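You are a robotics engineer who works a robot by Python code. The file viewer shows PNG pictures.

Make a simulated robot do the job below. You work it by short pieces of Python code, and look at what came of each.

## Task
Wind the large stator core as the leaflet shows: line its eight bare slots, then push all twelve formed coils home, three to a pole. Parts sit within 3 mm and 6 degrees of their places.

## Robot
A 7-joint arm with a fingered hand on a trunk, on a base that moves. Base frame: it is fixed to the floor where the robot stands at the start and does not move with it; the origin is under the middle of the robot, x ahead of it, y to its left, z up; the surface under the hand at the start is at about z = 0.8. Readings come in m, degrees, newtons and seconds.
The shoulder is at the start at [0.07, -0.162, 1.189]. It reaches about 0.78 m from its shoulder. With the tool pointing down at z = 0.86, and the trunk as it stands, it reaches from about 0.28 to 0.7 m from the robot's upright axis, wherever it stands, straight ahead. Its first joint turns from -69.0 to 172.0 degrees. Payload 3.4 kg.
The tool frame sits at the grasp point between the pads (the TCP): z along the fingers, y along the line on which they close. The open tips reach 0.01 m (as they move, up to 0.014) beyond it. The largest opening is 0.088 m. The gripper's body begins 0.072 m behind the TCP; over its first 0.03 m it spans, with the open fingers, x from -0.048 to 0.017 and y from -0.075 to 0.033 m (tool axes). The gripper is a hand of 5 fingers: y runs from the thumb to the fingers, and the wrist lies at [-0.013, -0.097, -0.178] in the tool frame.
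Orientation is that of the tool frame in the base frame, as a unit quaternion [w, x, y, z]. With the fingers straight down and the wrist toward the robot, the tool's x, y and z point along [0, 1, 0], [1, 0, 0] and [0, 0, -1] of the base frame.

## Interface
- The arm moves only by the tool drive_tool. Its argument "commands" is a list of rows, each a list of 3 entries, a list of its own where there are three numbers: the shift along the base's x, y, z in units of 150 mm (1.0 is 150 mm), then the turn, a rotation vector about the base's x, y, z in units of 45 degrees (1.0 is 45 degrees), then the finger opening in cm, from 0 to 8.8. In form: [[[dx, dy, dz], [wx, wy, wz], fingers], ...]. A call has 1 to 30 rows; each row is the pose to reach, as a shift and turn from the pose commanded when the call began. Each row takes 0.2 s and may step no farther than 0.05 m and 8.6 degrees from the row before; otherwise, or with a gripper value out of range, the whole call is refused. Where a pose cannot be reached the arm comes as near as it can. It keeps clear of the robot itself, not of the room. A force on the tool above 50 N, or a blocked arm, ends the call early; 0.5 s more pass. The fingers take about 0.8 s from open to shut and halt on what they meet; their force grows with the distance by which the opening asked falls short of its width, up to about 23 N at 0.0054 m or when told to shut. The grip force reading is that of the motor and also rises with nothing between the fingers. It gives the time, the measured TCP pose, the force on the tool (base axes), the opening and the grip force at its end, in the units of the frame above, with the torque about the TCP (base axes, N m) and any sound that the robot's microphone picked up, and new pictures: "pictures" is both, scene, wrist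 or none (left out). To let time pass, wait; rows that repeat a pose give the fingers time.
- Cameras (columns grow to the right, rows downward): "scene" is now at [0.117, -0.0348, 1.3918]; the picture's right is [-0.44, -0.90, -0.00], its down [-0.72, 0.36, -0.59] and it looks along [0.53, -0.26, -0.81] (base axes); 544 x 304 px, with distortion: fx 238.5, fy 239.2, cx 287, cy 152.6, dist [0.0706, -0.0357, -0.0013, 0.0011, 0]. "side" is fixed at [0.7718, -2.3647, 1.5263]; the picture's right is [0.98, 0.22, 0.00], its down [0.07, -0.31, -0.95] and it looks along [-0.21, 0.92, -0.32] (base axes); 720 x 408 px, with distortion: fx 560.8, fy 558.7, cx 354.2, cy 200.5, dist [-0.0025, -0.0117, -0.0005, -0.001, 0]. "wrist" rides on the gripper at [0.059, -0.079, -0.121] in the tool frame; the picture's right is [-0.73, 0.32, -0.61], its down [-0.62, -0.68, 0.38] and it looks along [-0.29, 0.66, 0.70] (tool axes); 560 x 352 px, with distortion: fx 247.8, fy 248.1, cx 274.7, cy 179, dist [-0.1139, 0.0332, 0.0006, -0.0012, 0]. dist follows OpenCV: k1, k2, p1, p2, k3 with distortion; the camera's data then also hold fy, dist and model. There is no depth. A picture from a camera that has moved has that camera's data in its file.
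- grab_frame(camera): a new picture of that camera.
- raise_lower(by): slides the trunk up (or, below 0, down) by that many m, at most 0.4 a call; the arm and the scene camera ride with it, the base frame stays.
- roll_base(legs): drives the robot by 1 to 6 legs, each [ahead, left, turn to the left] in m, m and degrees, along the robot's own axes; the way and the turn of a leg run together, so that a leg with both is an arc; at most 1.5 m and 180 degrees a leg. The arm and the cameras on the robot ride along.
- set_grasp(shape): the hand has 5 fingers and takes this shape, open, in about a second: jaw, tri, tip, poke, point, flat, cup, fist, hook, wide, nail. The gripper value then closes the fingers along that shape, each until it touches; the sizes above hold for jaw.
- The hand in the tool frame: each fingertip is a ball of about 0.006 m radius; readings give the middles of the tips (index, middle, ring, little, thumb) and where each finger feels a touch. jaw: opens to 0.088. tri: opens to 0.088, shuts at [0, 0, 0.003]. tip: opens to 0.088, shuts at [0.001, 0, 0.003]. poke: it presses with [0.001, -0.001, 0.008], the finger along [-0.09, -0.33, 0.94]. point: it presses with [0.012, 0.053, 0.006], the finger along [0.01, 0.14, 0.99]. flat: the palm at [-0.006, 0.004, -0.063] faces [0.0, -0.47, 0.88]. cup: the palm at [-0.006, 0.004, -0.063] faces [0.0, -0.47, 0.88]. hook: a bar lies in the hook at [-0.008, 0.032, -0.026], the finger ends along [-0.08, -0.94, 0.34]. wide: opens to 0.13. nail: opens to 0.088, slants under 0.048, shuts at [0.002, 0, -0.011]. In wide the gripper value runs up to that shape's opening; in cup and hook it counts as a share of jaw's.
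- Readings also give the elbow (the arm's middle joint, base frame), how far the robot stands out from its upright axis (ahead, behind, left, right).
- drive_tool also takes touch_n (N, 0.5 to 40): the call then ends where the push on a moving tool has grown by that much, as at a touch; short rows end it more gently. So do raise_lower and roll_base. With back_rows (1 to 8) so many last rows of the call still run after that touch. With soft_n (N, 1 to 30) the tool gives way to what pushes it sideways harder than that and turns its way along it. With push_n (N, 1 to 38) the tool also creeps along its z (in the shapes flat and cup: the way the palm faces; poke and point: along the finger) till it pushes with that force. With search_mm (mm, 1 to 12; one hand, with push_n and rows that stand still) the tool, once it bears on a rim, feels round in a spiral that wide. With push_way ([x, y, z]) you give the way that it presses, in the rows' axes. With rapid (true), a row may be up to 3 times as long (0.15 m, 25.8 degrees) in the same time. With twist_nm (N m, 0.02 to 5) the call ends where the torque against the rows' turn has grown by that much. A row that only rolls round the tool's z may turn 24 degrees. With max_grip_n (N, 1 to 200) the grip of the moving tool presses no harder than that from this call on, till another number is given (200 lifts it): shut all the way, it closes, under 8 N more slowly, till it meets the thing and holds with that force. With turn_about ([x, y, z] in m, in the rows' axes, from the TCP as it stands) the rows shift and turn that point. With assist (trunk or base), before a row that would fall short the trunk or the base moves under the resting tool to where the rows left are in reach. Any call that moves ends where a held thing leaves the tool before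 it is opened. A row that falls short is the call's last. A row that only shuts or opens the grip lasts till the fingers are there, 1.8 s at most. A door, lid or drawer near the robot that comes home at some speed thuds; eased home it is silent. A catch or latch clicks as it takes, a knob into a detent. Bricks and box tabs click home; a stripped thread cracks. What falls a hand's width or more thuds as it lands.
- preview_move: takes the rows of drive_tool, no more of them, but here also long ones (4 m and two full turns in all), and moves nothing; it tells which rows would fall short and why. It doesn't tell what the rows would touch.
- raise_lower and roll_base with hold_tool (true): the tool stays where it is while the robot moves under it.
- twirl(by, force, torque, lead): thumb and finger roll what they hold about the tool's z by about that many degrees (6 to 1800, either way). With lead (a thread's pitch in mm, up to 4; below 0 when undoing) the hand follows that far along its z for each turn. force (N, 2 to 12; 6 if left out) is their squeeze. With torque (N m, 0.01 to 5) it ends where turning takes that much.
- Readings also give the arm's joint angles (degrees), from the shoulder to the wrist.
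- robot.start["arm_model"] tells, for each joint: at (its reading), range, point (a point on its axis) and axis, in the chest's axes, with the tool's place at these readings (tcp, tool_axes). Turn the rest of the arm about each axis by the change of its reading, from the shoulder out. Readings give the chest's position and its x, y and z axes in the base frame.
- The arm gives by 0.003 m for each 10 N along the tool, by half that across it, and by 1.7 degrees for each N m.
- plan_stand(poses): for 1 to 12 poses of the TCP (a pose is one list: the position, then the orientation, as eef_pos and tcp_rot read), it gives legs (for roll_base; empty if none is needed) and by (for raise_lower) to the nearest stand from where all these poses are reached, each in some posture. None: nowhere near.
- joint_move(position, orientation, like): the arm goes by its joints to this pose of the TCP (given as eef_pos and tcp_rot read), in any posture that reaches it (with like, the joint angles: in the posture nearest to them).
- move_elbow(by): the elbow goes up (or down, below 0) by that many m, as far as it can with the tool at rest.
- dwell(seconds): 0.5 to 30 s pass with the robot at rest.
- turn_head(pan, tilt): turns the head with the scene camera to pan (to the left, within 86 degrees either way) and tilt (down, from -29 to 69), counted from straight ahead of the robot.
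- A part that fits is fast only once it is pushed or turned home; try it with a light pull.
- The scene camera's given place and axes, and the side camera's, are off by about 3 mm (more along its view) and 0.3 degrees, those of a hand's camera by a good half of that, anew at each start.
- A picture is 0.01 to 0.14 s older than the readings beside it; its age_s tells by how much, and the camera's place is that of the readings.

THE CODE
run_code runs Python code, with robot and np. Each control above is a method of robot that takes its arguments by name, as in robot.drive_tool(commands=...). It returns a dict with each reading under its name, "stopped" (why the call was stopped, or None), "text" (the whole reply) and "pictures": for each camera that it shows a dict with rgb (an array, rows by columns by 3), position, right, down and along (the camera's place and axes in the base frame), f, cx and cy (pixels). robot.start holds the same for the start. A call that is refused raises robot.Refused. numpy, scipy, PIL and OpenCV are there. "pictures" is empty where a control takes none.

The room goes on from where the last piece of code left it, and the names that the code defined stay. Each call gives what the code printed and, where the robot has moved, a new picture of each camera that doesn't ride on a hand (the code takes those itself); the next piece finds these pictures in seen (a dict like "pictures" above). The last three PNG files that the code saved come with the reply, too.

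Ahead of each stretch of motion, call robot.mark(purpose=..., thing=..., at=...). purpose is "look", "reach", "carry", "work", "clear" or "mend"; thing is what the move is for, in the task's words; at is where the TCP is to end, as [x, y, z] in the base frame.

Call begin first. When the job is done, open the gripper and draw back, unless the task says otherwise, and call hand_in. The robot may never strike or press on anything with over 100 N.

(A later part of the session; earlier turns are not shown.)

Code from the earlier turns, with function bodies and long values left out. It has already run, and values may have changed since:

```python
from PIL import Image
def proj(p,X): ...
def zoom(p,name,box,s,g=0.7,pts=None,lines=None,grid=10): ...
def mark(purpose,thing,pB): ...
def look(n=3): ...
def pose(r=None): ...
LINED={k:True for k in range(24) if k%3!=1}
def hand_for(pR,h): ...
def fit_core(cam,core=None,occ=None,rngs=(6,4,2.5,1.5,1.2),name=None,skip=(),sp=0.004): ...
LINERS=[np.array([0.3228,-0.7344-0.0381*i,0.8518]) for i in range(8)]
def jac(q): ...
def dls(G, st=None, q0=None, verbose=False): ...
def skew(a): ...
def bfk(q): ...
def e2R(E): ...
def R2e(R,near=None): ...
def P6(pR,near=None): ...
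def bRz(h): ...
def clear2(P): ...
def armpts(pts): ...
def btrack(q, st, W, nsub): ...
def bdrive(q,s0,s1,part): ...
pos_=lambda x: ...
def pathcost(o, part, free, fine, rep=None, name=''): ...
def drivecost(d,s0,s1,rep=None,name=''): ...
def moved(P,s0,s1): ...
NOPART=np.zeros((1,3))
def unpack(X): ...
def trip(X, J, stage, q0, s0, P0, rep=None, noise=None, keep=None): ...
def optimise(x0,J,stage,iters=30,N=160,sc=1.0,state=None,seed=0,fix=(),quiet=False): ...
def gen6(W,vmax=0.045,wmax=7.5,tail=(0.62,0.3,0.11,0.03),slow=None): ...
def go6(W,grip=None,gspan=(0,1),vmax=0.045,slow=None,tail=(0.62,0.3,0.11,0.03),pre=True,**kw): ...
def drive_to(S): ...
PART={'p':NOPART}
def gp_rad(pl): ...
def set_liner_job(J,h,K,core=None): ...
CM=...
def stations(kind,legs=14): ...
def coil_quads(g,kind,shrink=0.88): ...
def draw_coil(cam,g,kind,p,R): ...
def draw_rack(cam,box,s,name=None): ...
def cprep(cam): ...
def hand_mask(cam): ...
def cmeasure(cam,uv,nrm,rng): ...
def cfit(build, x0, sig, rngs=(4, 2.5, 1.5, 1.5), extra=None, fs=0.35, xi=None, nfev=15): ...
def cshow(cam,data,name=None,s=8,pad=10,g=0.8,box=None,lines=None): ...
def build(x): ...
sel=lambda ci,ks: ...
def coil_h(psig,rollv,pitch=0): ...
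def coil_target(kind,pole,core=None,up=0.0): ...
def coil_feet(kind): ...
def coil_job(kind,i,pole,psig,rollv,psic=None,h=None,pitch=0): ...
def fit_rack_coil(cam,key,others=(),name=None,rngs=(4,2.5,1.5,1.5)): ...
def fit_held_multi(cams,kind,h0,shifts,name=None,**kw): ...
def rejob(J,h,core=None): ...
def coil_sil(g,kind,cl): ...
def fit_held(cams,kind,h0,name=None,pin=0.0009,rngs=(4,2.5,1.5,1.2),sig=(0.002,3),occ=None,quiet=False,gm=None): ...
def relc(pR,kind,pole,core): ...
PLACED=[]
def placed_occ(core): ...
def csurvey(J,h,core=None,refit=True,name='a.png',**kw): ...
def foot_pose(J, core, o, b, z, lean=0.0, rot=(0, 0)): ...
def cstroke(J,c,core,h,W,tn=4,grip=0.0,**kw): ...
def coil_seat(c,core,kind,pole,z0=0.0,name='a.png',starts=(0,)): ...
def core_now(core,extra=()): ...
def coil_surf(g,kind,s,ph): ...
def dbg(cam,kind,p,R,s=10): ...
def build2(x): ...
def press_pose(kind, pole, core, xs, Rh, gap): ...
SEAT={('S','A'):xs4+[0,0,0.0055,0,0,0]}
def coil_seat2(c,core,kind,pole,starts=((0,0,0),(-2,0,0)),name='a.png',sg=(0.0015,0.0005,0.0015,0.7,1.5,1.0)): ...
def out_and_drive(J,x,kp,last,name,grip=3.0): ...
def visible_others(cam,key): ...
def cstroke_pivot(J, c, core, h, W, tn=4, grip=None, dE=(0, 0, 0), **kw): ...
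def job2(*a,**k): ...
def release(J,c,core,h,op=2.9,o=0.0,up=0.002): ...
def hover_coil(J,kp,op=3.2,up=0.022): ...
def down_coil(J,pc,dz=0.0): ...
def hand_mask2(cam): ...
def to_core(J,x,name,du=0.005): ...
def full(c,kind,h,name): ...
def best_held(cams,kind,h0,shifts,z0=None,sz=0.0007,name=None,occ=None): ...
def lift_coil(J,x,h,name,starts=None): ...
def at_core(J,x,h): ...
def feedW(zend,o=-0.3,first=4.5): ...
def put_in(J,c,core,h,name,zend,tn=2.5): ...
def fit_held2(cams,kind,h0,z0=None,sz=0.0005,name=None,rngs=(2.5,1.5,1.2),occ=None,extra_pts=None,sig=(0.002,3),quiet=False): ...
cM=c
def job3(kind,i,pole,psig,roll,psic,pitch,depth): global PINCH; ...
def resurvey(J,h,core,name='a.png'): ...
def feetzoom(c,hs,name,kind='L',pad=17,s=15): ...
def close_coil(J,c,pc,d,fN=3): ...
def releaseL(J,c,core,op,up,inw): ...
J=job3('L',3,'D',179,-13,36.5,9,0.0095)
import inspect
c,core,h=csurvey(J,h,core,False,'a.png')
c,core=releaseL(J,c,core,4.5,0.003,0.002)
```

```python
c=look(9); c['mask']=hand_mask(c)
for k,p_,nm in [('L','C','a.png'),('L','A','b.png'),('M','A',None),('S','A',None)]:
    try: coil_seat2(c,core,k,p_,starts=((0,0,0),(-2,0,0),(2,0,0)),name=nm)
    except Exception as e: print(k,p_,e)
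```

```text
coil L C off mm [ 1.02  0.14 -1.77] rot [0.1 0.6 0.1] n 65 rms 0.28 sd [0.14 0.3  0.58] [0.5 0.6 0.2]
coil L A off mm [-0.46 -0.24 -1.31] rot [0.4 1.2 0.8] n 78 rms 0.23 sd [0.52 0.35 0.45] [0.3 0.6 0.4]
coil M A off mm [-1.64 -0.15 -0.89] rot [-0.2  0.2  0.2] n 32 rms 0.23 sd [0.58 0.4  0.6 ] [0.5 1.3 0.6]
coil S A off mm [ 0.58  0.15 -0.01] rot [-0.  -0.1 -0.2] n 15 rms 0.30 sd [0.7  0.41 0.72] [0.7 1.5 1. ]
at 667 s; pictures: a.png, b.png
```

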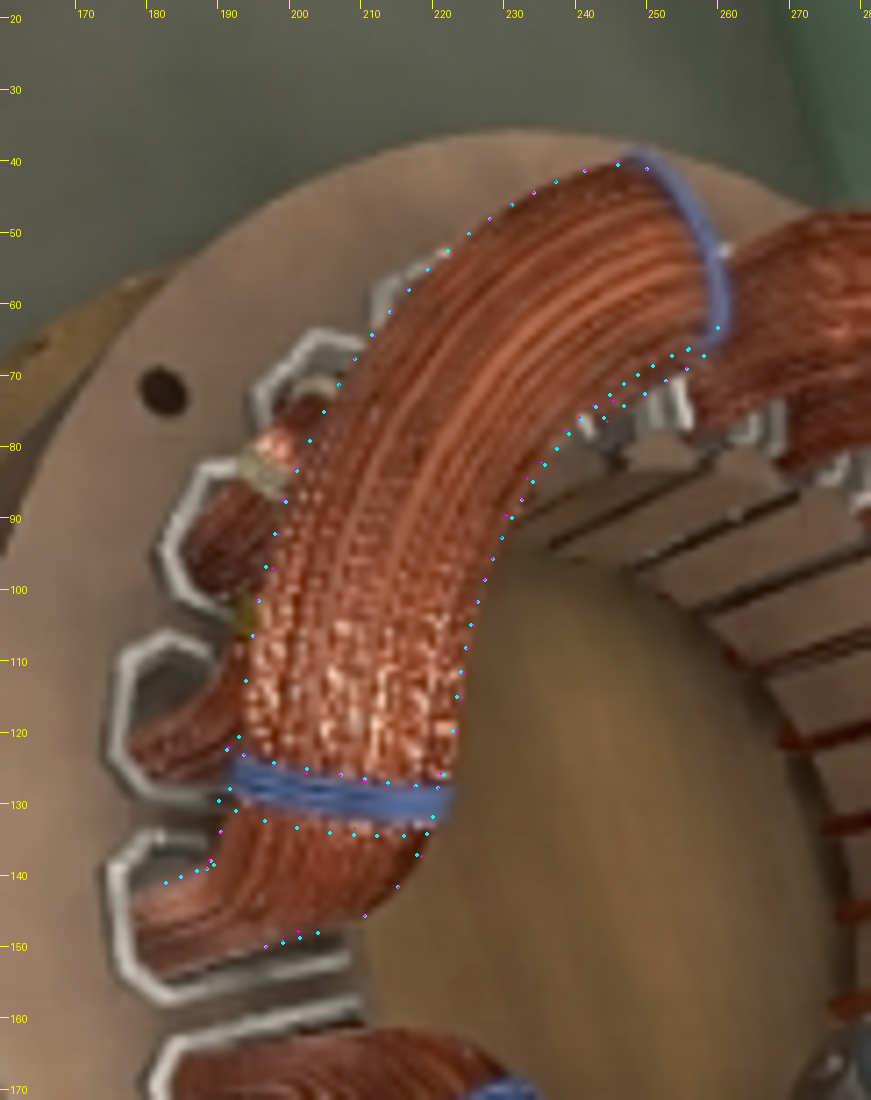

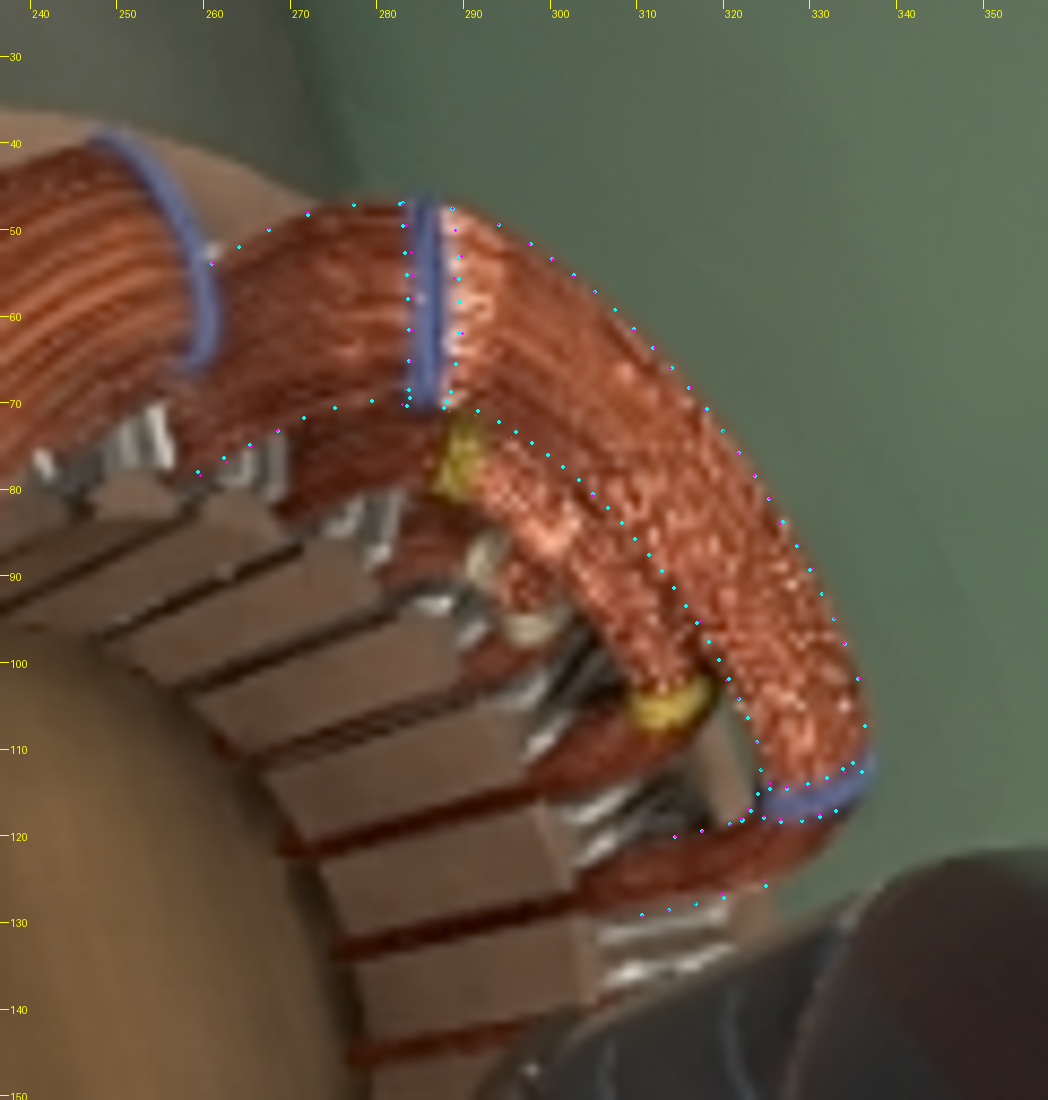

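```python
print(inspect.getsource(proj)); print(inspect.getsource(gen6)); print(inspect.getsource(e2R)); print(c.keys())
p0,R0=c['tcp']
E0=np.array([*p0,*hand6(p0,R0)[3:]]) if 'hand6' in globals() else None
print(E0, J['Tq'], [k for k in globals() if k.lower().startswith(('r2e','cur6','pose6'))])
```

```text
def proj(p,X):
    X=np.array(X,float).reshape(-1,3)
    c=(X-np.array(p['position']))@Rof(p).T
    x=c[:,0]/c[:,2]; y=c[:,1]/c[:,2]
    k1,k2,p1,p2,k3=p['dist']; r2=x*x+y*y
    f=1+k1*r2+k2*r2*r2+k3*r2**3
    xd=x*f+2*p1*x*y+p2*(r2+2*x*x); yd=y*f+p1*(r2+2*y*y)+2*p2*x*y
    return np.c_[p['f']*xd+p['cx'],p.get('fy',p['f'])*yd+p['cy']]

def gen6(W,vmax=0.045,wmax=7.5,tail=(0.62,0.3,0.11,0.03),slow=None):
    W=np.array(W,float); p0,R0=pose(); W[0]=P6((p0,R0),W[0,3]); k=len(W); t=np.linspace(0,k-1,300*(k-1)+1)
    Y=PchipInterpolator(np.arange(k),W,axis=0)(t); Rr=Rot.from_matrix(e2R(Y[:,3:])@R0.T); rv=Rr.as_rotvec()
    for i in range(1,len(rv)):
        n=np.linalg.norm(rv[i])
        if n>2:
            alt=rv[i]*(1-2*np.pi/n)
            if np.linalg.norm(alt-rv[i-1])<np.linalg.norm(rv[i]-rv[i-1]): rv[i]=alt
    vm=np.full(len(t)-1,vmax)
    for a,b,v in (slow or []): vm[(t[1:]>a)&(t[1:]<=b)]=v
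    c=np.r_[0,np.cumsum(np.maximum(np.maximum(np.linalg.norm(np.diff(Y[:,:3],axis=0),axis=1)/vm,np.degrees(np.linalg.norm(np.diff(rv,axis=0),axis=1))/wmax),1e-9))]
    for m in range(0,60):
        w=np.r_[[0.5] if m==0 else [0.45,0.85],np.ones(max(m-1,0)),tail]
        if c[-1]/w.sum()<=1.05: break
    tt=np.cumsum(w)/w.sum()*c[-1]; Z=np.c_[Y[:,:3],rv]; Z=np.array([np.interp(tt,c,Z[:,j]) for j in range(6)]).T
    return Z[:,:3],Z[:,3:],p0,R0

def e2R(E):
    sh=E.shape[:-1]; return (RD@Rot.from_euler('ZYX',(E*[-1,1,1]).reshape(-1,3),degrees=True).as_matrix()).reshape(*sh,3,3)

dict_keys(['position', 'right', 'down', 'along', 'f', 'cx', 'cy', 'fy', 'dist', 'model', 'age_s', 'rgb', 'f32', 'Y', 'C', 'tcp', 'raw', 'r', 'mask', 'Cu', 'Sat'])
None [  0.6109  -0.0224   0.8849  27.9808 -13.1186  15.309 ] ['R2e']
at 667 s; pictures: none, as the robot has not moved
```

```python
import cv2
PART['p']=NOPART if 'p' in PART else None
cur=P6((p0,R0),28); print(cur.round(3))
def simcam(E):
    Rn=e2R(np.array(E[3:],float)); pn=np.array(E[:3]); M=Rn@R0.T
    d=dict(c); d['position']=pn+M@(np.array(c['position'])-p0)
    for k in ('right','down','along'): d[k]=M@np.array(c[k])
    return d
pts={}
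for po in 'ABCD':
    p_,R_=coil_target('L',po,core); pts[po]=np.vstack([coil_surf(CM,'L',np.full(9,s_),np.linspace(0,2*np.pi,9))/1000 for s_ in np.linspace(-2.5,2.5,21)])@R_.T+p_
m=c['mask']; print(m.dtype,m.shape,m.mean())
cands=[[0.56,-0.02,1.04,30,-13,15],[0.55,-0.02,1.06,35,-13,12],[0.55,-0.03,1.05,25,-13,15],[0.56,-0.03,1.07,30,-13,20],[0.52,-0.01,1.06,35,-13,15],[0.57,-0.03,1.05,25,-13,22]]
im=c['rgb'].copy(); outs=[]
for E in cands:
    d=simcam(E); W=np.array([cur,cur+[0,0,0.04,0,0,0],E]); G=gen6(W,0.04,slow=[(0,0.8,0.02)]); a=dls(G)
    vis={}; im2=im.copy()
    for po in 'ABCD':
        uv=proj(d,pts[po]).round().astype(int); ok=(uv[:,0]>=0)&(uv[:,0]<560)&(uv[:,1]>=0)&(uv[:,1]<352)
        vis[po]=round(float(np.mean(m[uv[ok,1],uv[ok,0]])),2)
        for u_ in uv[ok]: cv2.circle(im2,tuple(int(t) for t in u_),1,(0,255,255),-1)
    outs.append(im2); print(E,a,vis)
Image.fromarray(np.vstack([np.hstack(outs[:2]),np.hstack(outs[2:4]),np.hstack(outs[4:])])).save('a.png')
```

```text
[  0.611  -0.022   0.906  27.447 -14.716  16.785]
bool (352, 560) 0.27845982142857145
[0.56, -0.02, 1.04, 30, -13, 15] {'n': 8, 'm': 8, 'step': 8, 'ac': np.float64(0.048), 'hc': np.float64(0.102), 'err': np.float64(0.0), 'q': [-16, 139, -75, 99, 43, 18, 95]} {'A': 0.0, 'B': 0.48, 'C': 0.0, 'D': 0.0}
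[0.55, -0.02, 1.06, 35, -13, 12] {'n': 9, 'm': 5, 'step': 10, 'ac': np.float64(0.048), 'hc': np.float64(0.102), 'err': np.float64(0.0), 'q': [-7, 141, -78, 103, 41, 17, 88]} {'A': 0.0, 'B': 0.43, 'C': 0.0, 'D': 0.0}
[0.55, -0.03, 1.05, 25, -13, 15] {'n': 9, 'm': 5, 'step': 7, 'ac': np.float64(0.047), 'hc': np.float64(0.101), 'err': np.float64(0.0), 'q': [-16, 141, -77, 101, 44, 18, 98]} {'A': 0.0, 'B': 0.19, 'C': 0.0, 'D': 0.0}
[0.56, -0.03, 1.07, 30, -13, 20] {'n': 9, 'm': 4, 'step': 5, 'ac': np.float64(0.014), 'hc': np.float64(0.103), 'err': np.float64(0.0), 'q': [-24, 143, -78, 94, 40, 29, 102]} {'A': 0.0, 'B': 0.16, 'C': 0.0, 'D': 0.0}
[0.52, -0.01, 1.06, 35, -13, 15] {'n': 9, 'm': 1, 'step': 9, 'ac': np.float64(0.06), 'hc': np.float64(0.101), 'err': np.float64(0.0), 'q': [-8, 145, -77, 110, 40, 14, 89]} {'A': 0.01, 'B': 0.68, 'C': 0.0, 'D': 0.0}
[0.57, -0.03, 1.05, 25, -13, 22] {'n': 8, 'm': 6, 'step': 6, 'ac': np.float64(0.02), 'hc': np.float64(0.103), 'err': np.float64(0.0), 'q': [-31, 140, -75, 90, 41, 31, 109]} {'A': 0.0, 'B': 0.09, 'C': 0.0, 'D': 0.0}
at 667 s; pictures: a.png
```

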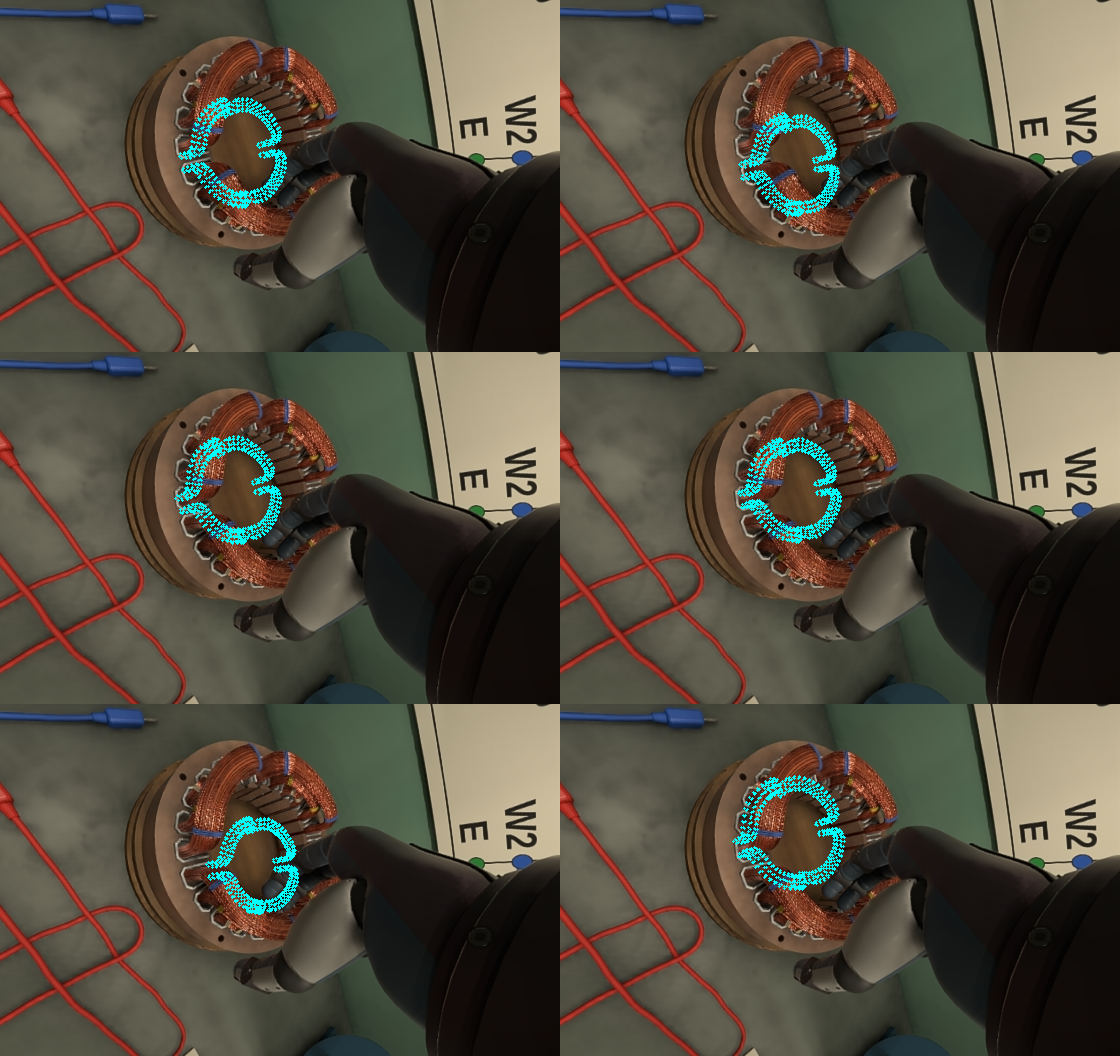

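```python
for E in [[0.60,-0.025,1.02,27,-14,16],[0.59,-0.03,1.03,25,-14,15],[0.585,-0.03,1.04,25,-14,14],[0.58,-0.03,1.04,24,-14,13],[0.575,-0.035,1.04,24,-14,14]]:
    d=simcam(E); W=np.array([cur,cur+[0,0,0.04,0,0,0],E]); G=gen6(W,0.04,slow=[(0,0.8,0.02)]); a=dls(G); vis={}
    for po in 'ABCD':
        uv=proj(d,pts[po]).round().astype(int); vis[po]=round(float(np.mean(m[uv[:,1],uv[:,0]])),2)
    print(E,a,vis)
```

```text
[0.6, -0.025, 1.02, 27, -14, 16] {'n': 8, 'm': 13, 'step': 4, 'ac': np.float64(0.035), 'hc': np.float64(0.103), 'err': np.float64(0.0), 'q': [-28, 134, -71, 87, 44, 22, 102]} {'A': 0.0, 'B': 0.16, 'C': 0.0, 'D': 0.0}
[0.59, -0.03, 1.03, 25, -14, 15] {'n': 8, 'm': 11, 'step': 5, 'ac': np.float64(0.035), 'hc': np.float64(0.103), 'err': np.float64(0.0), 'q': [-24, 135, -73, 90, 45, 21, 101]} {'A': 0.0, 'B': 0.07, 'C': 0.0, 'D': 0.0}
[0.585, -0.03, 1.04, 25, -14, 14] {'n': 8, 'm': 10, 'step': 6, 'ac': np.float64(0.035), 'hc': np.float64(0.103), 'err': np.float64(0.0), 'q': [-21, 137, -74, 93, 45, 20, 100]} {'A': 0.0, 'B': 0.03, 'C': 0.0, 'D': 0.0}
[0.58, -0.03, 1.04, 24, -14, 13] {'n': 8, 'm': 9, 'step': 7, 'ac': np.float64(0.04), 'hc': np.float64(0.102), 'err': np.float64(0.0), 'q': [-19, 137, -75, 95, 45, 17, 99]} {'A': 0.0, 'B': 0.03, 'C': 0.0, 'D': 0.0}
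[0.575, -0.035, 1.04, 24, -14, 14] {'n': 8, 'm': 9, 'step': 7, 'ac': np.float64(0.041), 'hc': np.float64(0.102), 'err': np.float64(0.0), 'q': [-19, 138, -75, 95, 45, 18, 99]} {'A': 0.0, 'B': 0.0, 'C': 0.0, 'D': 0.0}
at 667 s; pictures: none, as the robot has not moved
```

```python
E=[0.575,-0.035,1.04,24,-14,14]
mark('clear','large stator core',E[:3])
r=go6(np.array([cur,cur+[0,0,0.04,0,0,0],E]),vmax=0.04,slow=[(0,0.8,0.018)]); print(r.get('sound'), r.get('touch'))
c=look(11); zoom(c,'a.png',(140,55,310,215),6.5,g=0.8)
```

```text
model {'n': 8, 'm': 9, 'step': 7, 'ac': np.float64(0.041), 'hc': np.float64(0.102), 'err': np.float64(0.0), 'q': [-19, 138, -75, 95, 45, 18, 99]}
preview: every row is in reach
t 669.0 stop None | p [ 0.5759 -0.0346  1.0395] psi 20.7 z [-0.127 -0.317 -0.94 ] | F [-0.2  0.2  0.3] | w 0.0442 gf 0.1 | q [-20, 138, -76, 96, 47, 18, 97] | st [-0.072  0.102 63.381  1.216]
None None
at 669 s; pictures: scene, side, a.png
```

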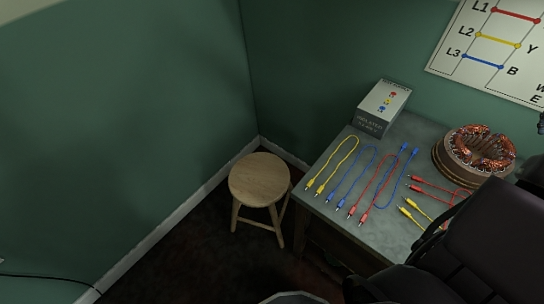

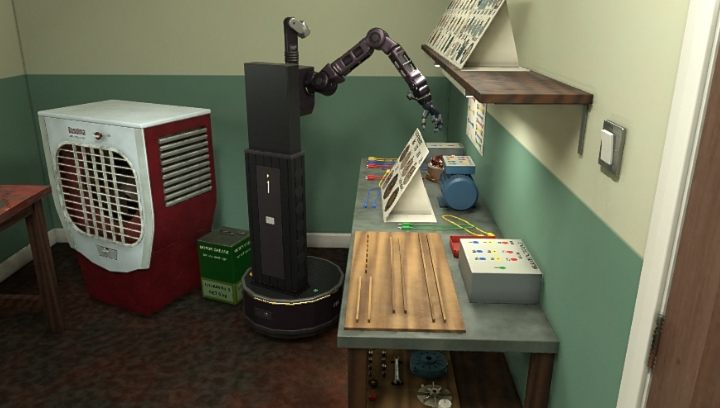

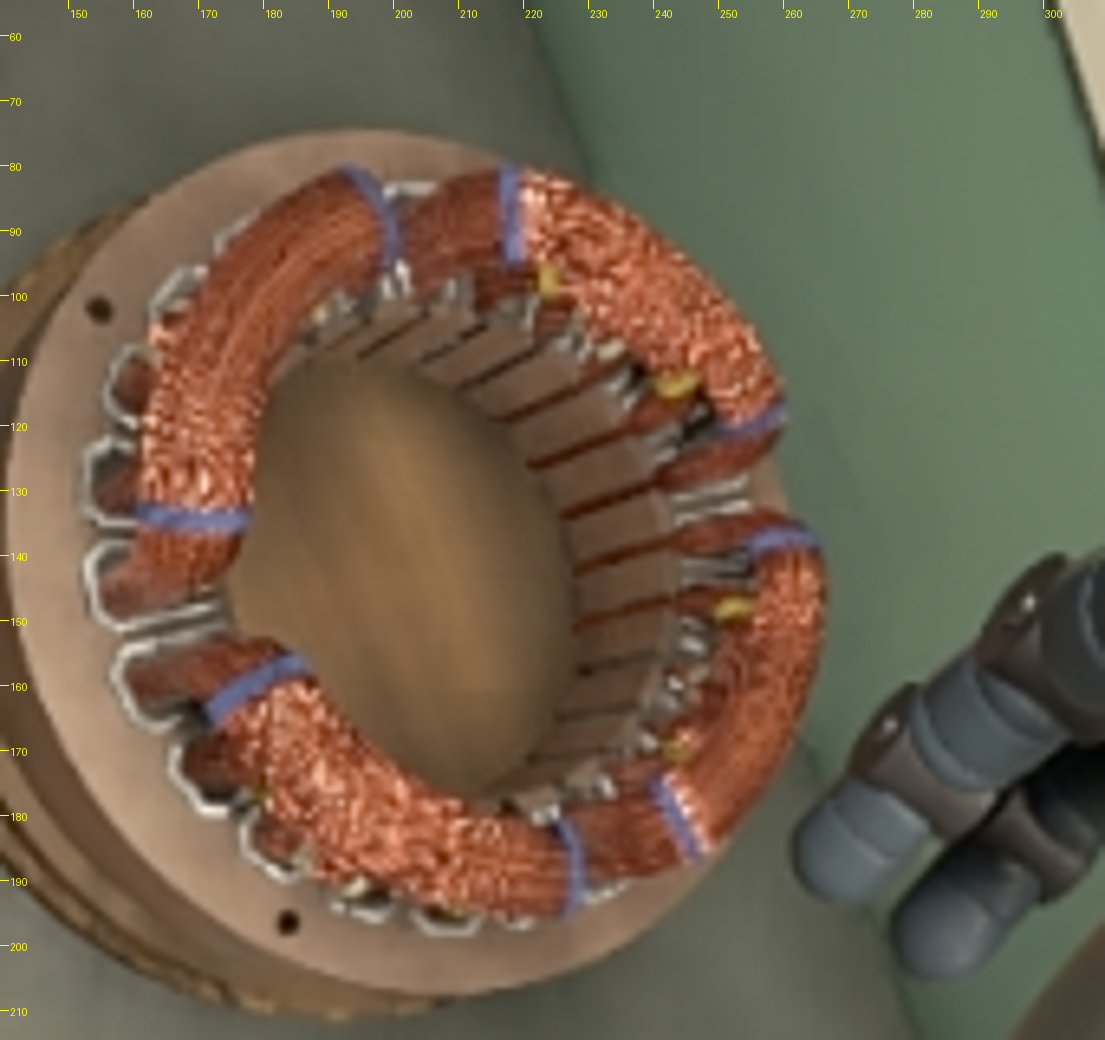

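```python
c,core2=core_now(core)
for po in 'ABCD':
    coil_seat2(c,core2,'L',po,starts=((0,0,0),(-2,0,0),(2,0,0)),name=None)
for po in 'AB':
    try: coil_seat2(c,core2,'M',po,name=None)
    except Exception as e: print(po,e)
s0=robot.start['pictures']['side']['rgb']; s1=seen['side']['rgb']
box=(330,110,570,400)
A_=Image.fromarray(s0).crop(box).resize((600,725),Image.LANCZOS); B_=Image.fromarray(s1).crop(box).resize((600,725),Image.LANCZOS)
W_=Image.new('RGB',(1200,725)); W_.paste(A_,(0,0)); W_.paste(B_,(600,0)); W_.save('a.png')
Image.fromarray(c['rgb']).resize((1120,704),Image.LANCZOS).save('b.png')
Image.fromarray(np.vstack([s0,s1])).save('c.png')
```

```text
core n 186 rms 0.14 [0.6644 0.0186 0.8614] yaw 37.54 [ 0.0023 -0.0002]
coil L A off mm [-0.57 -0.19 -1.53] rot [0.2 1.  0.5] n 94 rms 0.22 sd [0.54 0.33 0.74] [0.4 0.9 0.4]
coil L B off mm [-0.6  -0.06 -1.85] rot [-0.4  1.1 -0.2] n 86 rms 0.22 sd [0.47 0.37 0.73] [0.5 0.9 0.4]
coil L C off mm [ 0.91 -0.21 -1.8 ] rot [ 0.7  0.  -0.2] n 76 rms 0.26 sd [0.17 0.36 0.84] [0.5 0.8 0.3]
coil L D off mm [-0.71  0.27 -0.87] rot [-0.7 -0.6 -0.7] n 79 rms 0.27 sd [0.28 0.32 0.93] [0.6 0.9 0.3]
coil M A off mm [-1.48 -0.08 -0.97] rot [-0.   0.2  0.4] n 32 rms 0.21 sd [0.61 0.37 0.94] [0.6 1.4 0.7]
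coil M B off mm [-2.04  0.04 -1.07] rot [ 0.1  0.3 -0.3] n 29 rms 0.27 sd [0.53 0.41 0.95] [0.7 1.4 0.7]
at 669 s; pictures: a.png, b.png, c.png
```

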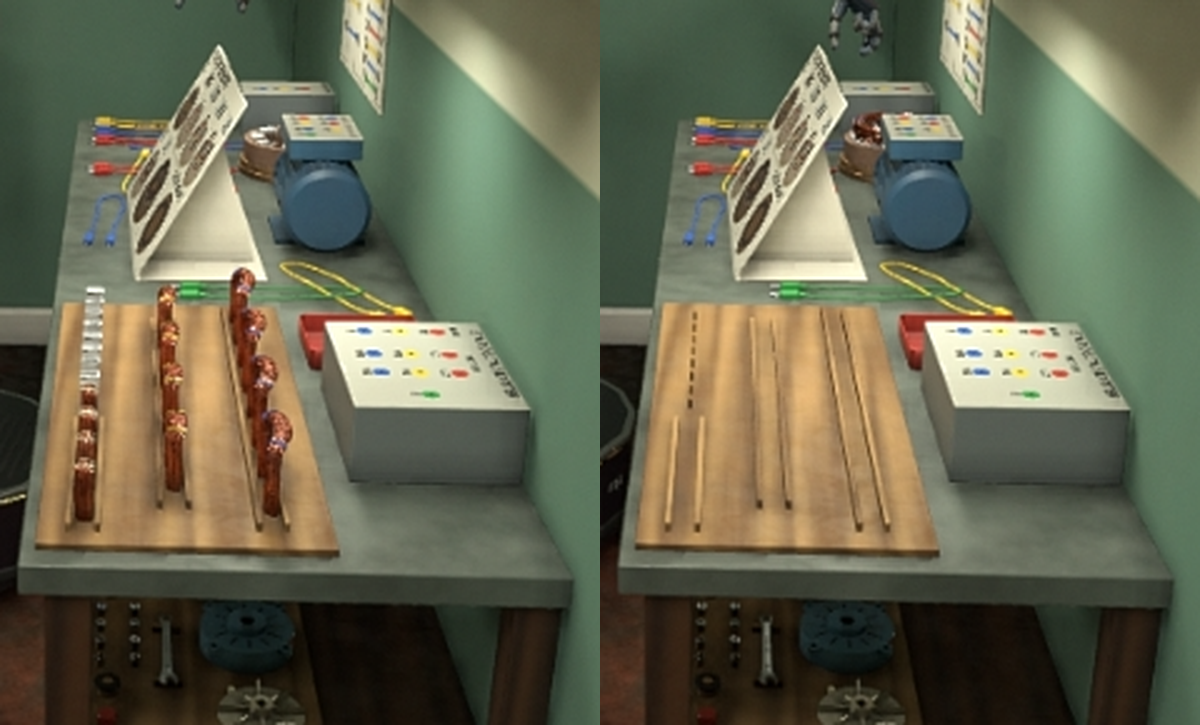

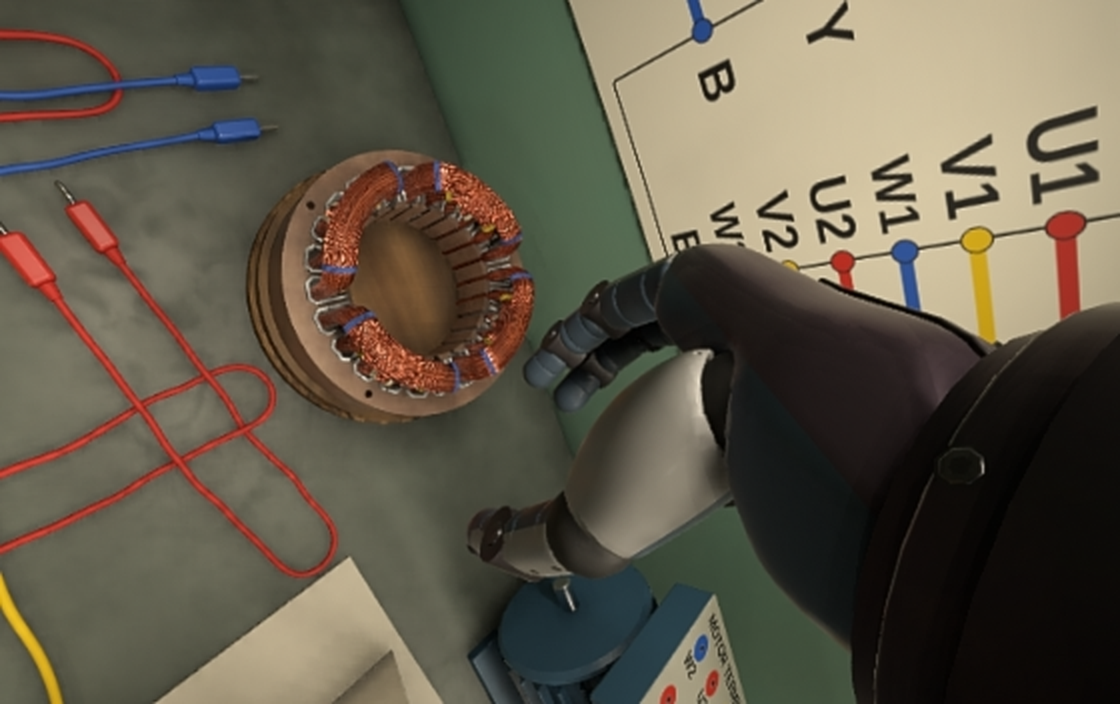

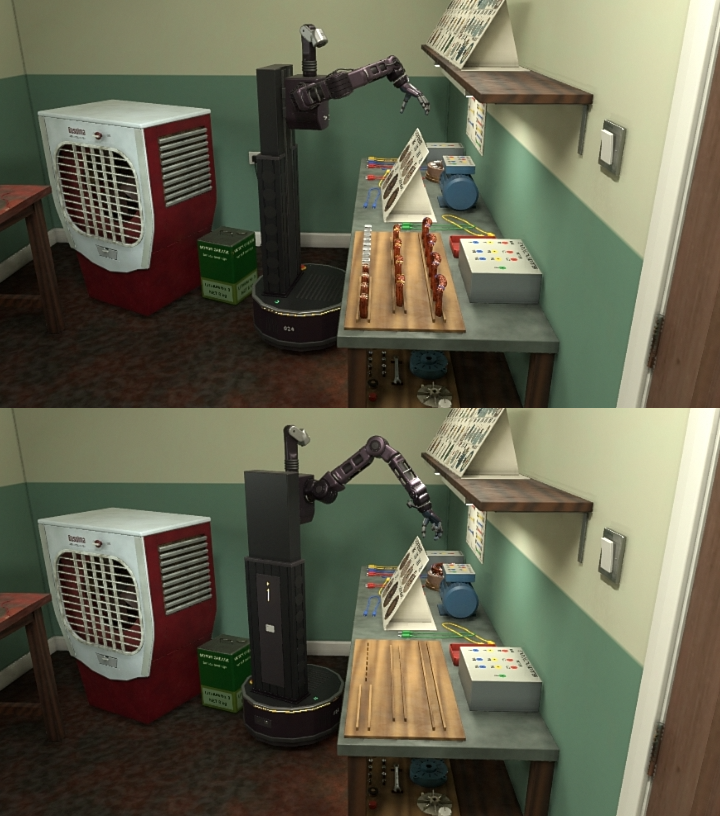

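```python
c=look(25); c['mask']=hand_mask(c); core2=fit_core(c,core2,np.concatenate(placed_occ(core2)))
for k,po,nm in [('M','B','a.png'),('M','A','b.png'),('S','B',None),('S','A',None),('M','C',None),('M','D',None),('S','C',None),('S','D',None)]:
    try: coil_seat2(c,core2,k,po,starts=((0,0,0),(-2,0,0),(-1,0,-1)),name=nm)
    except Exception as e: print(k,po,'ERR',e)
print({k:v for k,v in CM.items()})
```

```text
core n 187 rms 0.14 [0.6643 0.0186 0.8614] yaw 37.55 [ 0.0034 -0.0014]
coil M B off mm [-2.04  0.05 -1.02] rot [ 0.1  0.3 -0.3] n 29 rms 0.26 sd [0.54 0.41 0.95] [0.7 1.4 0.7]
coil M A off mm [-1.47 -0.07 -1.  ] rot [-0.1  0.2  0.4] n 32 rms 0.21 sd [0.61 0.37 0.94] [0.6 1.4 0.7]
coil S B off mm [1.94 0.04 1.27] rot [ 0.   0.2 -0.2] n 12 rms 0.25 sd [0.64 0.43 1.05] [0.7 1.5 1. ]
coil S A off mm [ 0.47  0.22 -0.41] rot [-0.  -0.1 -0.2] n 14 rms 0.27 sd [0.76 0.38 1.02] [0.7 1.5 1. ]
coil M C off mm [-0.56 -0.04  0.46] rot [0.2 1.3 1.5] n 17 rms 0.26 sd [0.29 0.43 1.21] [0.7 1.3 0.7]
coil M D off mm [-1.01  0.29  1.02] rot [-0.  -0.3 -0.1] n 16 rms 0.26 sd [0.37 0.4  1.21] [0.7 1.3 0.8]
S C ERR need at least one array to concatenate
coil S D off mm [-1.12 -0.03  0.13] rot [-0.   0.1 -0. ] n 5 rms 0.21 sd [0.43 0.49 1.44] [0.7 1.5 1. ]
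{'r0': 63.874195786819705, 'a': 8.730228325788461, 'b': 3.7773498842810107, 'ne': 2.111582261744075, 'k': 0.0, 'tl': 6.734234762230498, 'ta': 0.8644293614205039, 'tb': 0.756700767664676, 'at': 9.111406918801029, 'bt': 3.481203356609895, 'LS': 55.657463085263274, 'LM': 65.36320592040519, 'LL': 75.75514679144015, 'rwS': 8.3, 'rzS': 8.158766924048303, 'rwM': 12.98855601844662, 'rzM': 12.358984192523957, 'rwL': 15.77315044291063, 'rzL': 14.193639928824945, 'bias': 0.03743662052062712, 'pw': 1.3, 'tt': 1.0686521445058181, 't0S': 1.221529025828003, 't1S': 1.4067901552527182, 't0M': 1.2682314774089876, 't1M': 1.4153803609417088, 't0L': 1.2856634699599234, 't1L': 1.4400712450416409}
at 669 s; pictures: a.png, b.png
```

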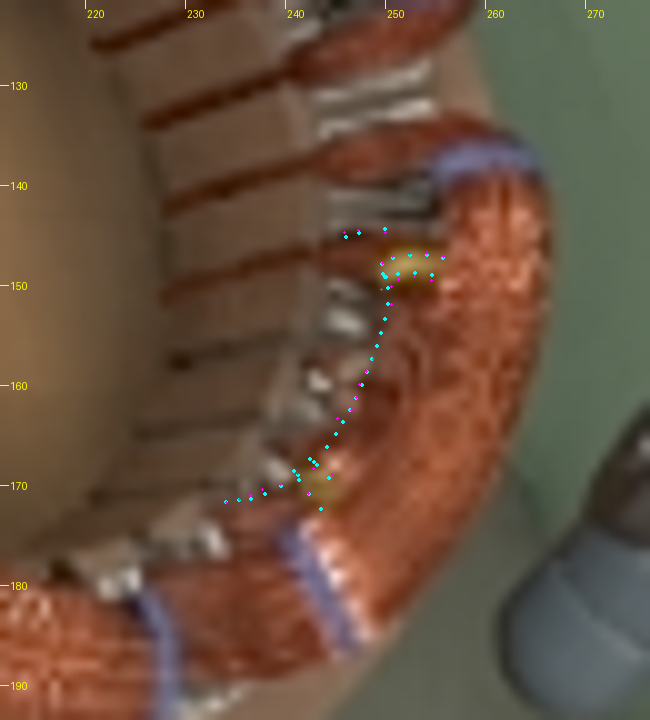

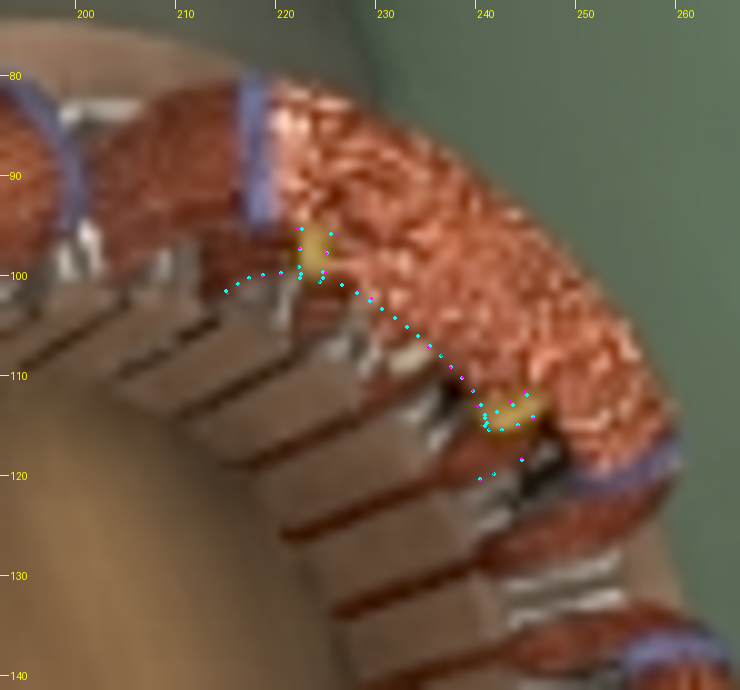

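```python
found=[]
def isc(v): return isinstance(v,dict) and 'rgb' in v and 'tcp' in v
for k,v in list(globals().items()):
    if isc(v): found.append((k,v['r'].get('time_s') if 'r' in v else None))
    elif isinstance(v,(list,tuple)) and len(v) and any(isc(t) for t in v): found.append((k,[t['r'].get('time_s') for t in v if isc(t) and 'r' in t]))
    elif isinstance(v,dict) and any(isc(t) for t in v.values()): found.append((k,{kk:t['r'].get('time_s') for kk,t in v.items() if isc(t) and 'r' in t}))
print(found)
ims=[]
for po,box in (('B',(230,136,262,180)),('A',(210,88,254,126))):
    p_,R_=coil_target('M',po,core2); v=R_.T@(np.array(c['position'])-p_); print(po,'view dir (out,aside,up)',(v/np.linalg.norm(v)).round(2),np.linalg.norm(v).round(3))
    row=[]
    for o in (0,-1.5,-3):
        row.append(zoom(c,None,box,12 if po=='B' else 9,g=0.7,pts=draw_coil(c,CM,'M',p_+R_@[o/1000,0,-0.0004],R_),grid=0))
    ims.append(row)
W_=Image.new('RGB',(1200,880))
for j,im_ in enumerate(ims[0]): W_.paste(im_,(j*400,0))
for j,im_ in enumerate(ims[1]): W_.paste(im_,(j*400,532))
W_.save('a.png')
```

```text
[('c', 669.0), ('C2', None), ('C3', None), ('C0', None), ('C4', 12.4), ('d', 667.1), ('C5', 13.9), ('C6', 16.0), ('C7', 22.1), ('C8', 26.9), ('cams', {'C4': 12.4, 'C5': 13.9, 'C6': 16.0, 'c2': 247.0, 'ca': 249.3, 'C20': 209.5, 'C21': 211.8, 'C22': 216.7, 'C24': 241.5, 'C25': 243.7, 'C26': 245.5}), ('C9', 28.0), ('C10', 29.4), ('C11', 30.1), ('C12', 31.6), ('C13', 32.4), ('C14', 33.0), ('C15', 34.6), ('C16', 35.8), ('C17', 37.2), ('C18', 38.7), ('c2', 390.5), ('cb', 253.7), ('g', {'c': 669.0, 'C4': 12.4, 'd': 667.1, 'C5': 13.9, 'C6': 16.0, 'C7': 22.1, 'C8': 26.9, 'C9': 28.0, 'C10': 29.4, 'C11': 30.1, 'C12': 31.6, 'C13': 32.4, 'C14': 33.0, 'C15': 34.6, 'C16': 35.8, 'C17': 37.2, 'C18':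 38.7, 'c2': 390.5, 'cb': 253.7, 'Wc': 199.1, 'C20': 209.5, 'C21': 211.8, 'C22': 216.7, 'cw': 233.4, 'C23': 233.4, 'C24': 241.5, 'C25': 243.7, 'C26': 245.5, 'C27': 249.3, 'C28': 262.6, 'C30': 270.5, 'C31': 272.5, 'C32': 273.7, 'C33': 275.6, 'C34': 278.1, 'c_': 291.4, 'C35': 282.8, 'C36': 286.2, 'C37': 287.5, 'C38': 289.8, 'C39': 291.4, 'C40': 294.4, 'C41': 295.3, 'C42': 296.7, 'C43': 299.0, 'C44': 299.8, 'C45': 301.6, 'C46': 312.2, 'C47': 313.5, 'C48': 315.6, 'C49': 318.1, 'C50': 319.2, 'C51': 324.6, 'C52': 329.1, 'C53': 330.9, 'C54': 333.7, 'cM': 537.4}), ('Wc', 199.1), ('C20', 209.5), ('C21', 211.8), ('C22', 216.7), ('cw', 233.4), ('C23', 233.4), ('C24', 241.5), ('C25', 243.7), ('C26', 245.5), ('C27', 249.3), ('C28', 262.6), ('camlist', [16.0, 249.3, 209.5, 211.8, 216.7, 241.5, 243.7, 245.5]), ('C30', 270.5), ('C31', 272.5), ('C32', 273.7), ('C33', 275.6), ('C34', 278.1), ('c_', 291.4), ('cl2', [272.5, 273.7, 245.5, 243.7, 209.5, 216.7, 270.5, 249.3]), ('C35', 282.8), ('C36', 286.2), ('C37', 287.5), ('C38', 289.8), ('C39', 291.4), ('C40', 294.4), ('C41', 295.3), ('C42', 296.7), ('C43', 299.0), ('C44', 299.8), ('C45', 301.6), ('C46', 312.2), ('C47', 313.5), ('C48', 315.6), ('C49', 318.1), ('C50', 319.2), ('C51', 324.6), ('C52', 329.1), ('C53', 330.9), ('C54', 333.7), ('cM', 537.4)]
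B view dir (out,aside,up) [-0.49 -0.37  0.79] 0.35
A view dir (out,aside,up) [-0.55  0.31  0.78] 0.353
at 669 s; pictures: a.png
```

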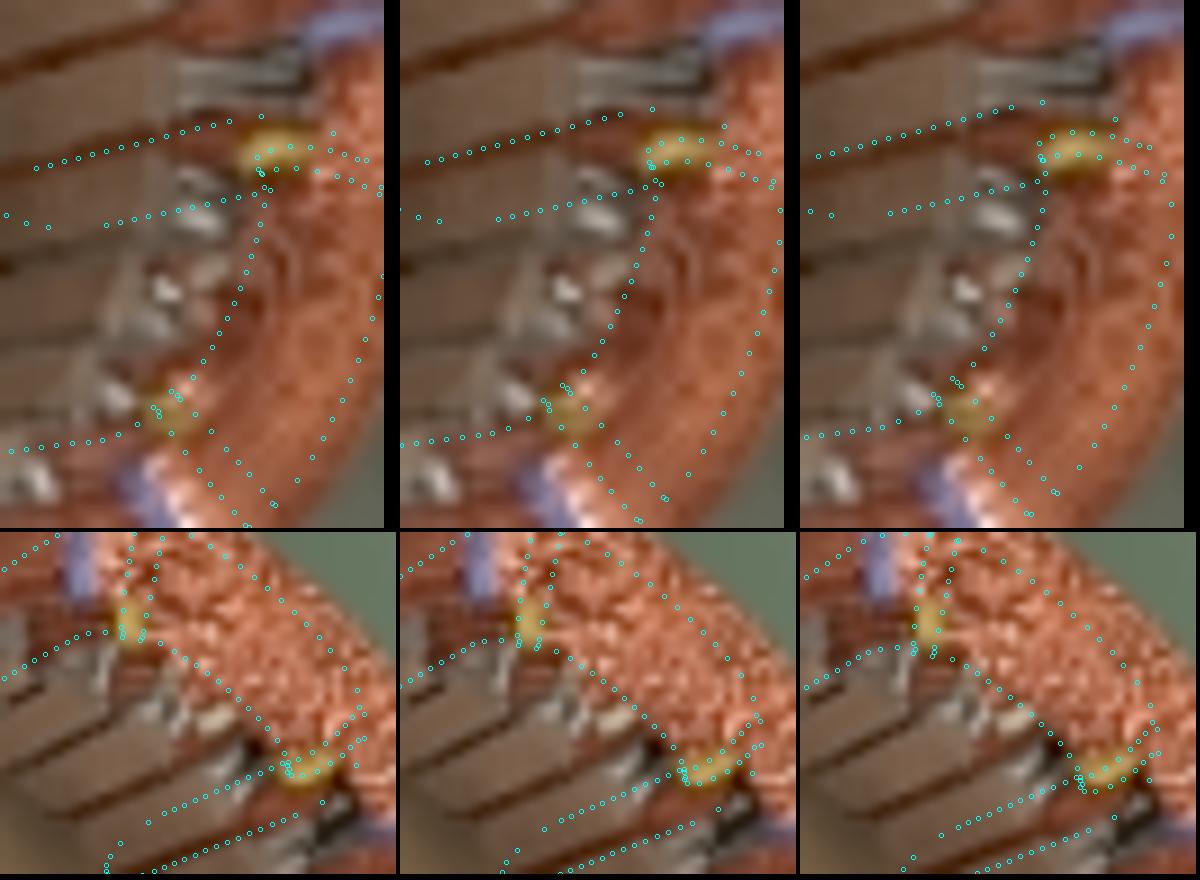

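```python
PL0=list(PLACED)
cM['mask']=hand_mask(cM)
PLACED[:]=[k for k in PL0 if k[0]!='L']
coreM=fit_core(cM,core,np.concatenate(placed_occ(core)))
print('all edges')
for po in 'ABCD':
    p_,R_=coil_target('M',po,coreM); v=R_.T@(np.array(cM['position'])-p_); print(po,(v/np.linalg.norm(v)).round(2),np.linalg.norm(v).round(3))
    try: coil_seat2(cM,coreM,'M',po,name=None)
    except Exception as e: print('ERR',e)
PLACED[:]=PL0
print('as if hidden by the large coils')
for po in 'ABCD':
    try: coil_seat2(cM,coreM,'M',po,name=None)
    except Exception as e: print('ERR',e)
uv=proj(cM,[coreM[0]])[0]; zoom(cM,'a.png',(uv[0]-120,uv[1]-110,uv[0]+120,uv[1]+110),4.5,g=0.8)
```

```text
core n 160 rms 0.17 [0.6656 0.0176 0.8641] yaw 37.45 [-0.0016  0.0019]
all edges
A [-0.03  0.66  0.75] 0.187
coil M A off mm [-2.25 -0.08 -0.56] rot [ 0.1 -0.3  0.4] n 52 rms 0.24 sd [0.1  0.41 0.52] [0.5 0.7 0.3]
B [-0.78  0.24  0.58] 0.242
coil M B off mm [-1.53 -0.02 -0.64] rot [-0.1 -0.4  0.3] n 61 rms 0.21 sd [0.75 0.25 0.58] [0.4 0.9 0.7]
C [ 0.37 -0.36  0.86] 0.164
coil M C off mm [-0.63  0.27 -0.31] rot [ 0.5 -1.1  1.6] n 42 rms 0.29 sd [0.44 0.28 0.98] [0.6 1.1 0.5]
D [-0.55 -0.56  0.62] 0.224
ERR need at least one array to concatenate
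as if hidden by the large coils
coil M A off mm [-1.99 -0.05  0.38] rot [-0.   0.6  0.3] n 10 rms 0.21 sd [0.25 0.48 1.15] [0.7 1.1 0.4]
coil M B off mm [-1.34 -0.12 -0.85] rot [-0.2 -0.3  0.4] n 33 rms 0.25 sd [0.82 0.31 0.7 ] [0.6 1.4 0.8]
coil M C off mm [-0.5   0.22  0.34] rot [ 0.2 -0.3  0.3] n 11 rms 0.26 sd [0.48 0.33 1.14] [0.7 1.4 0.7]
ERR need at least one array to concatenate
at 669 s; pictures: a.png
```

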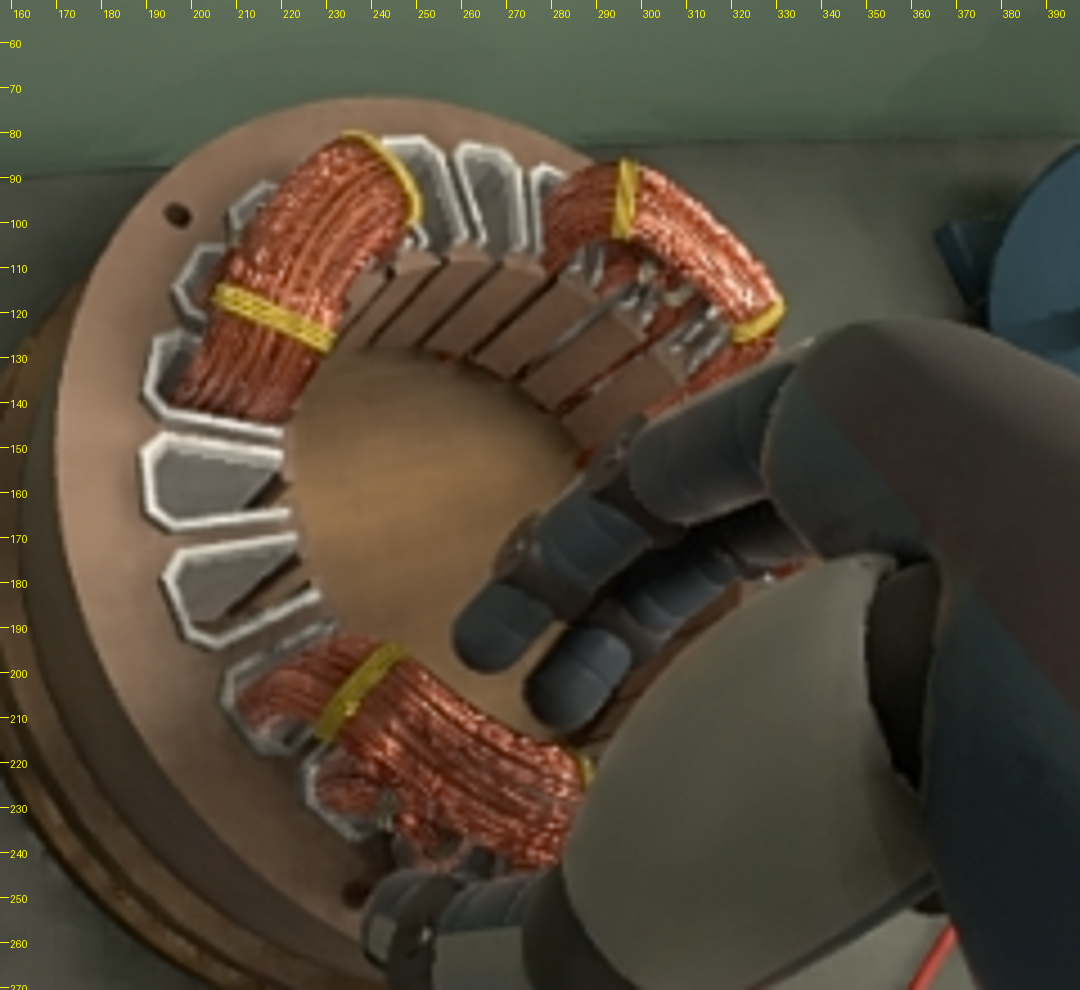

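```python
print(LINED, LINERS if not hasattr(LINERS,'shape') else LINERS.shape)
fit_core(c,core2,np.concatenate(placed_occ(core2)),rngs=(1.5,1.2),name='a.png')
```

```text
{0: True, 2: True, 3: True, 5: True, 6: True, 8: True, 9: True, 11: True, 12: True, 14: True, 15: True, 17: True, 18: True, 20: True, 21: True, 23: True, 13: True, 16: True, 10: True, 4: True, 1: True, 7: True, 19: True, 22: True} [array([ 0.3228, -0.7344,  0.8518]), array([ 0.3228, -0.7725,  0.8518]), array([ 0.3228, -0.8106,  0.8518]), array([ 0.3228, -0.8487,  0.8518]), array([ 0.3228, -0.8868,  0.8518]), array([ 0.3228, -0.9249,  0.8518]), array([ 0.3228, -0.963 ,  0.8518]), array([ 0.3228, -1.0011,  0.8518])]
core n 186 rms 0.13 [0.6643 0.0186 0.8614] yaw 37.55 [ 0.0041 -0.002 ]
at 669 s; pictures: a.png
```

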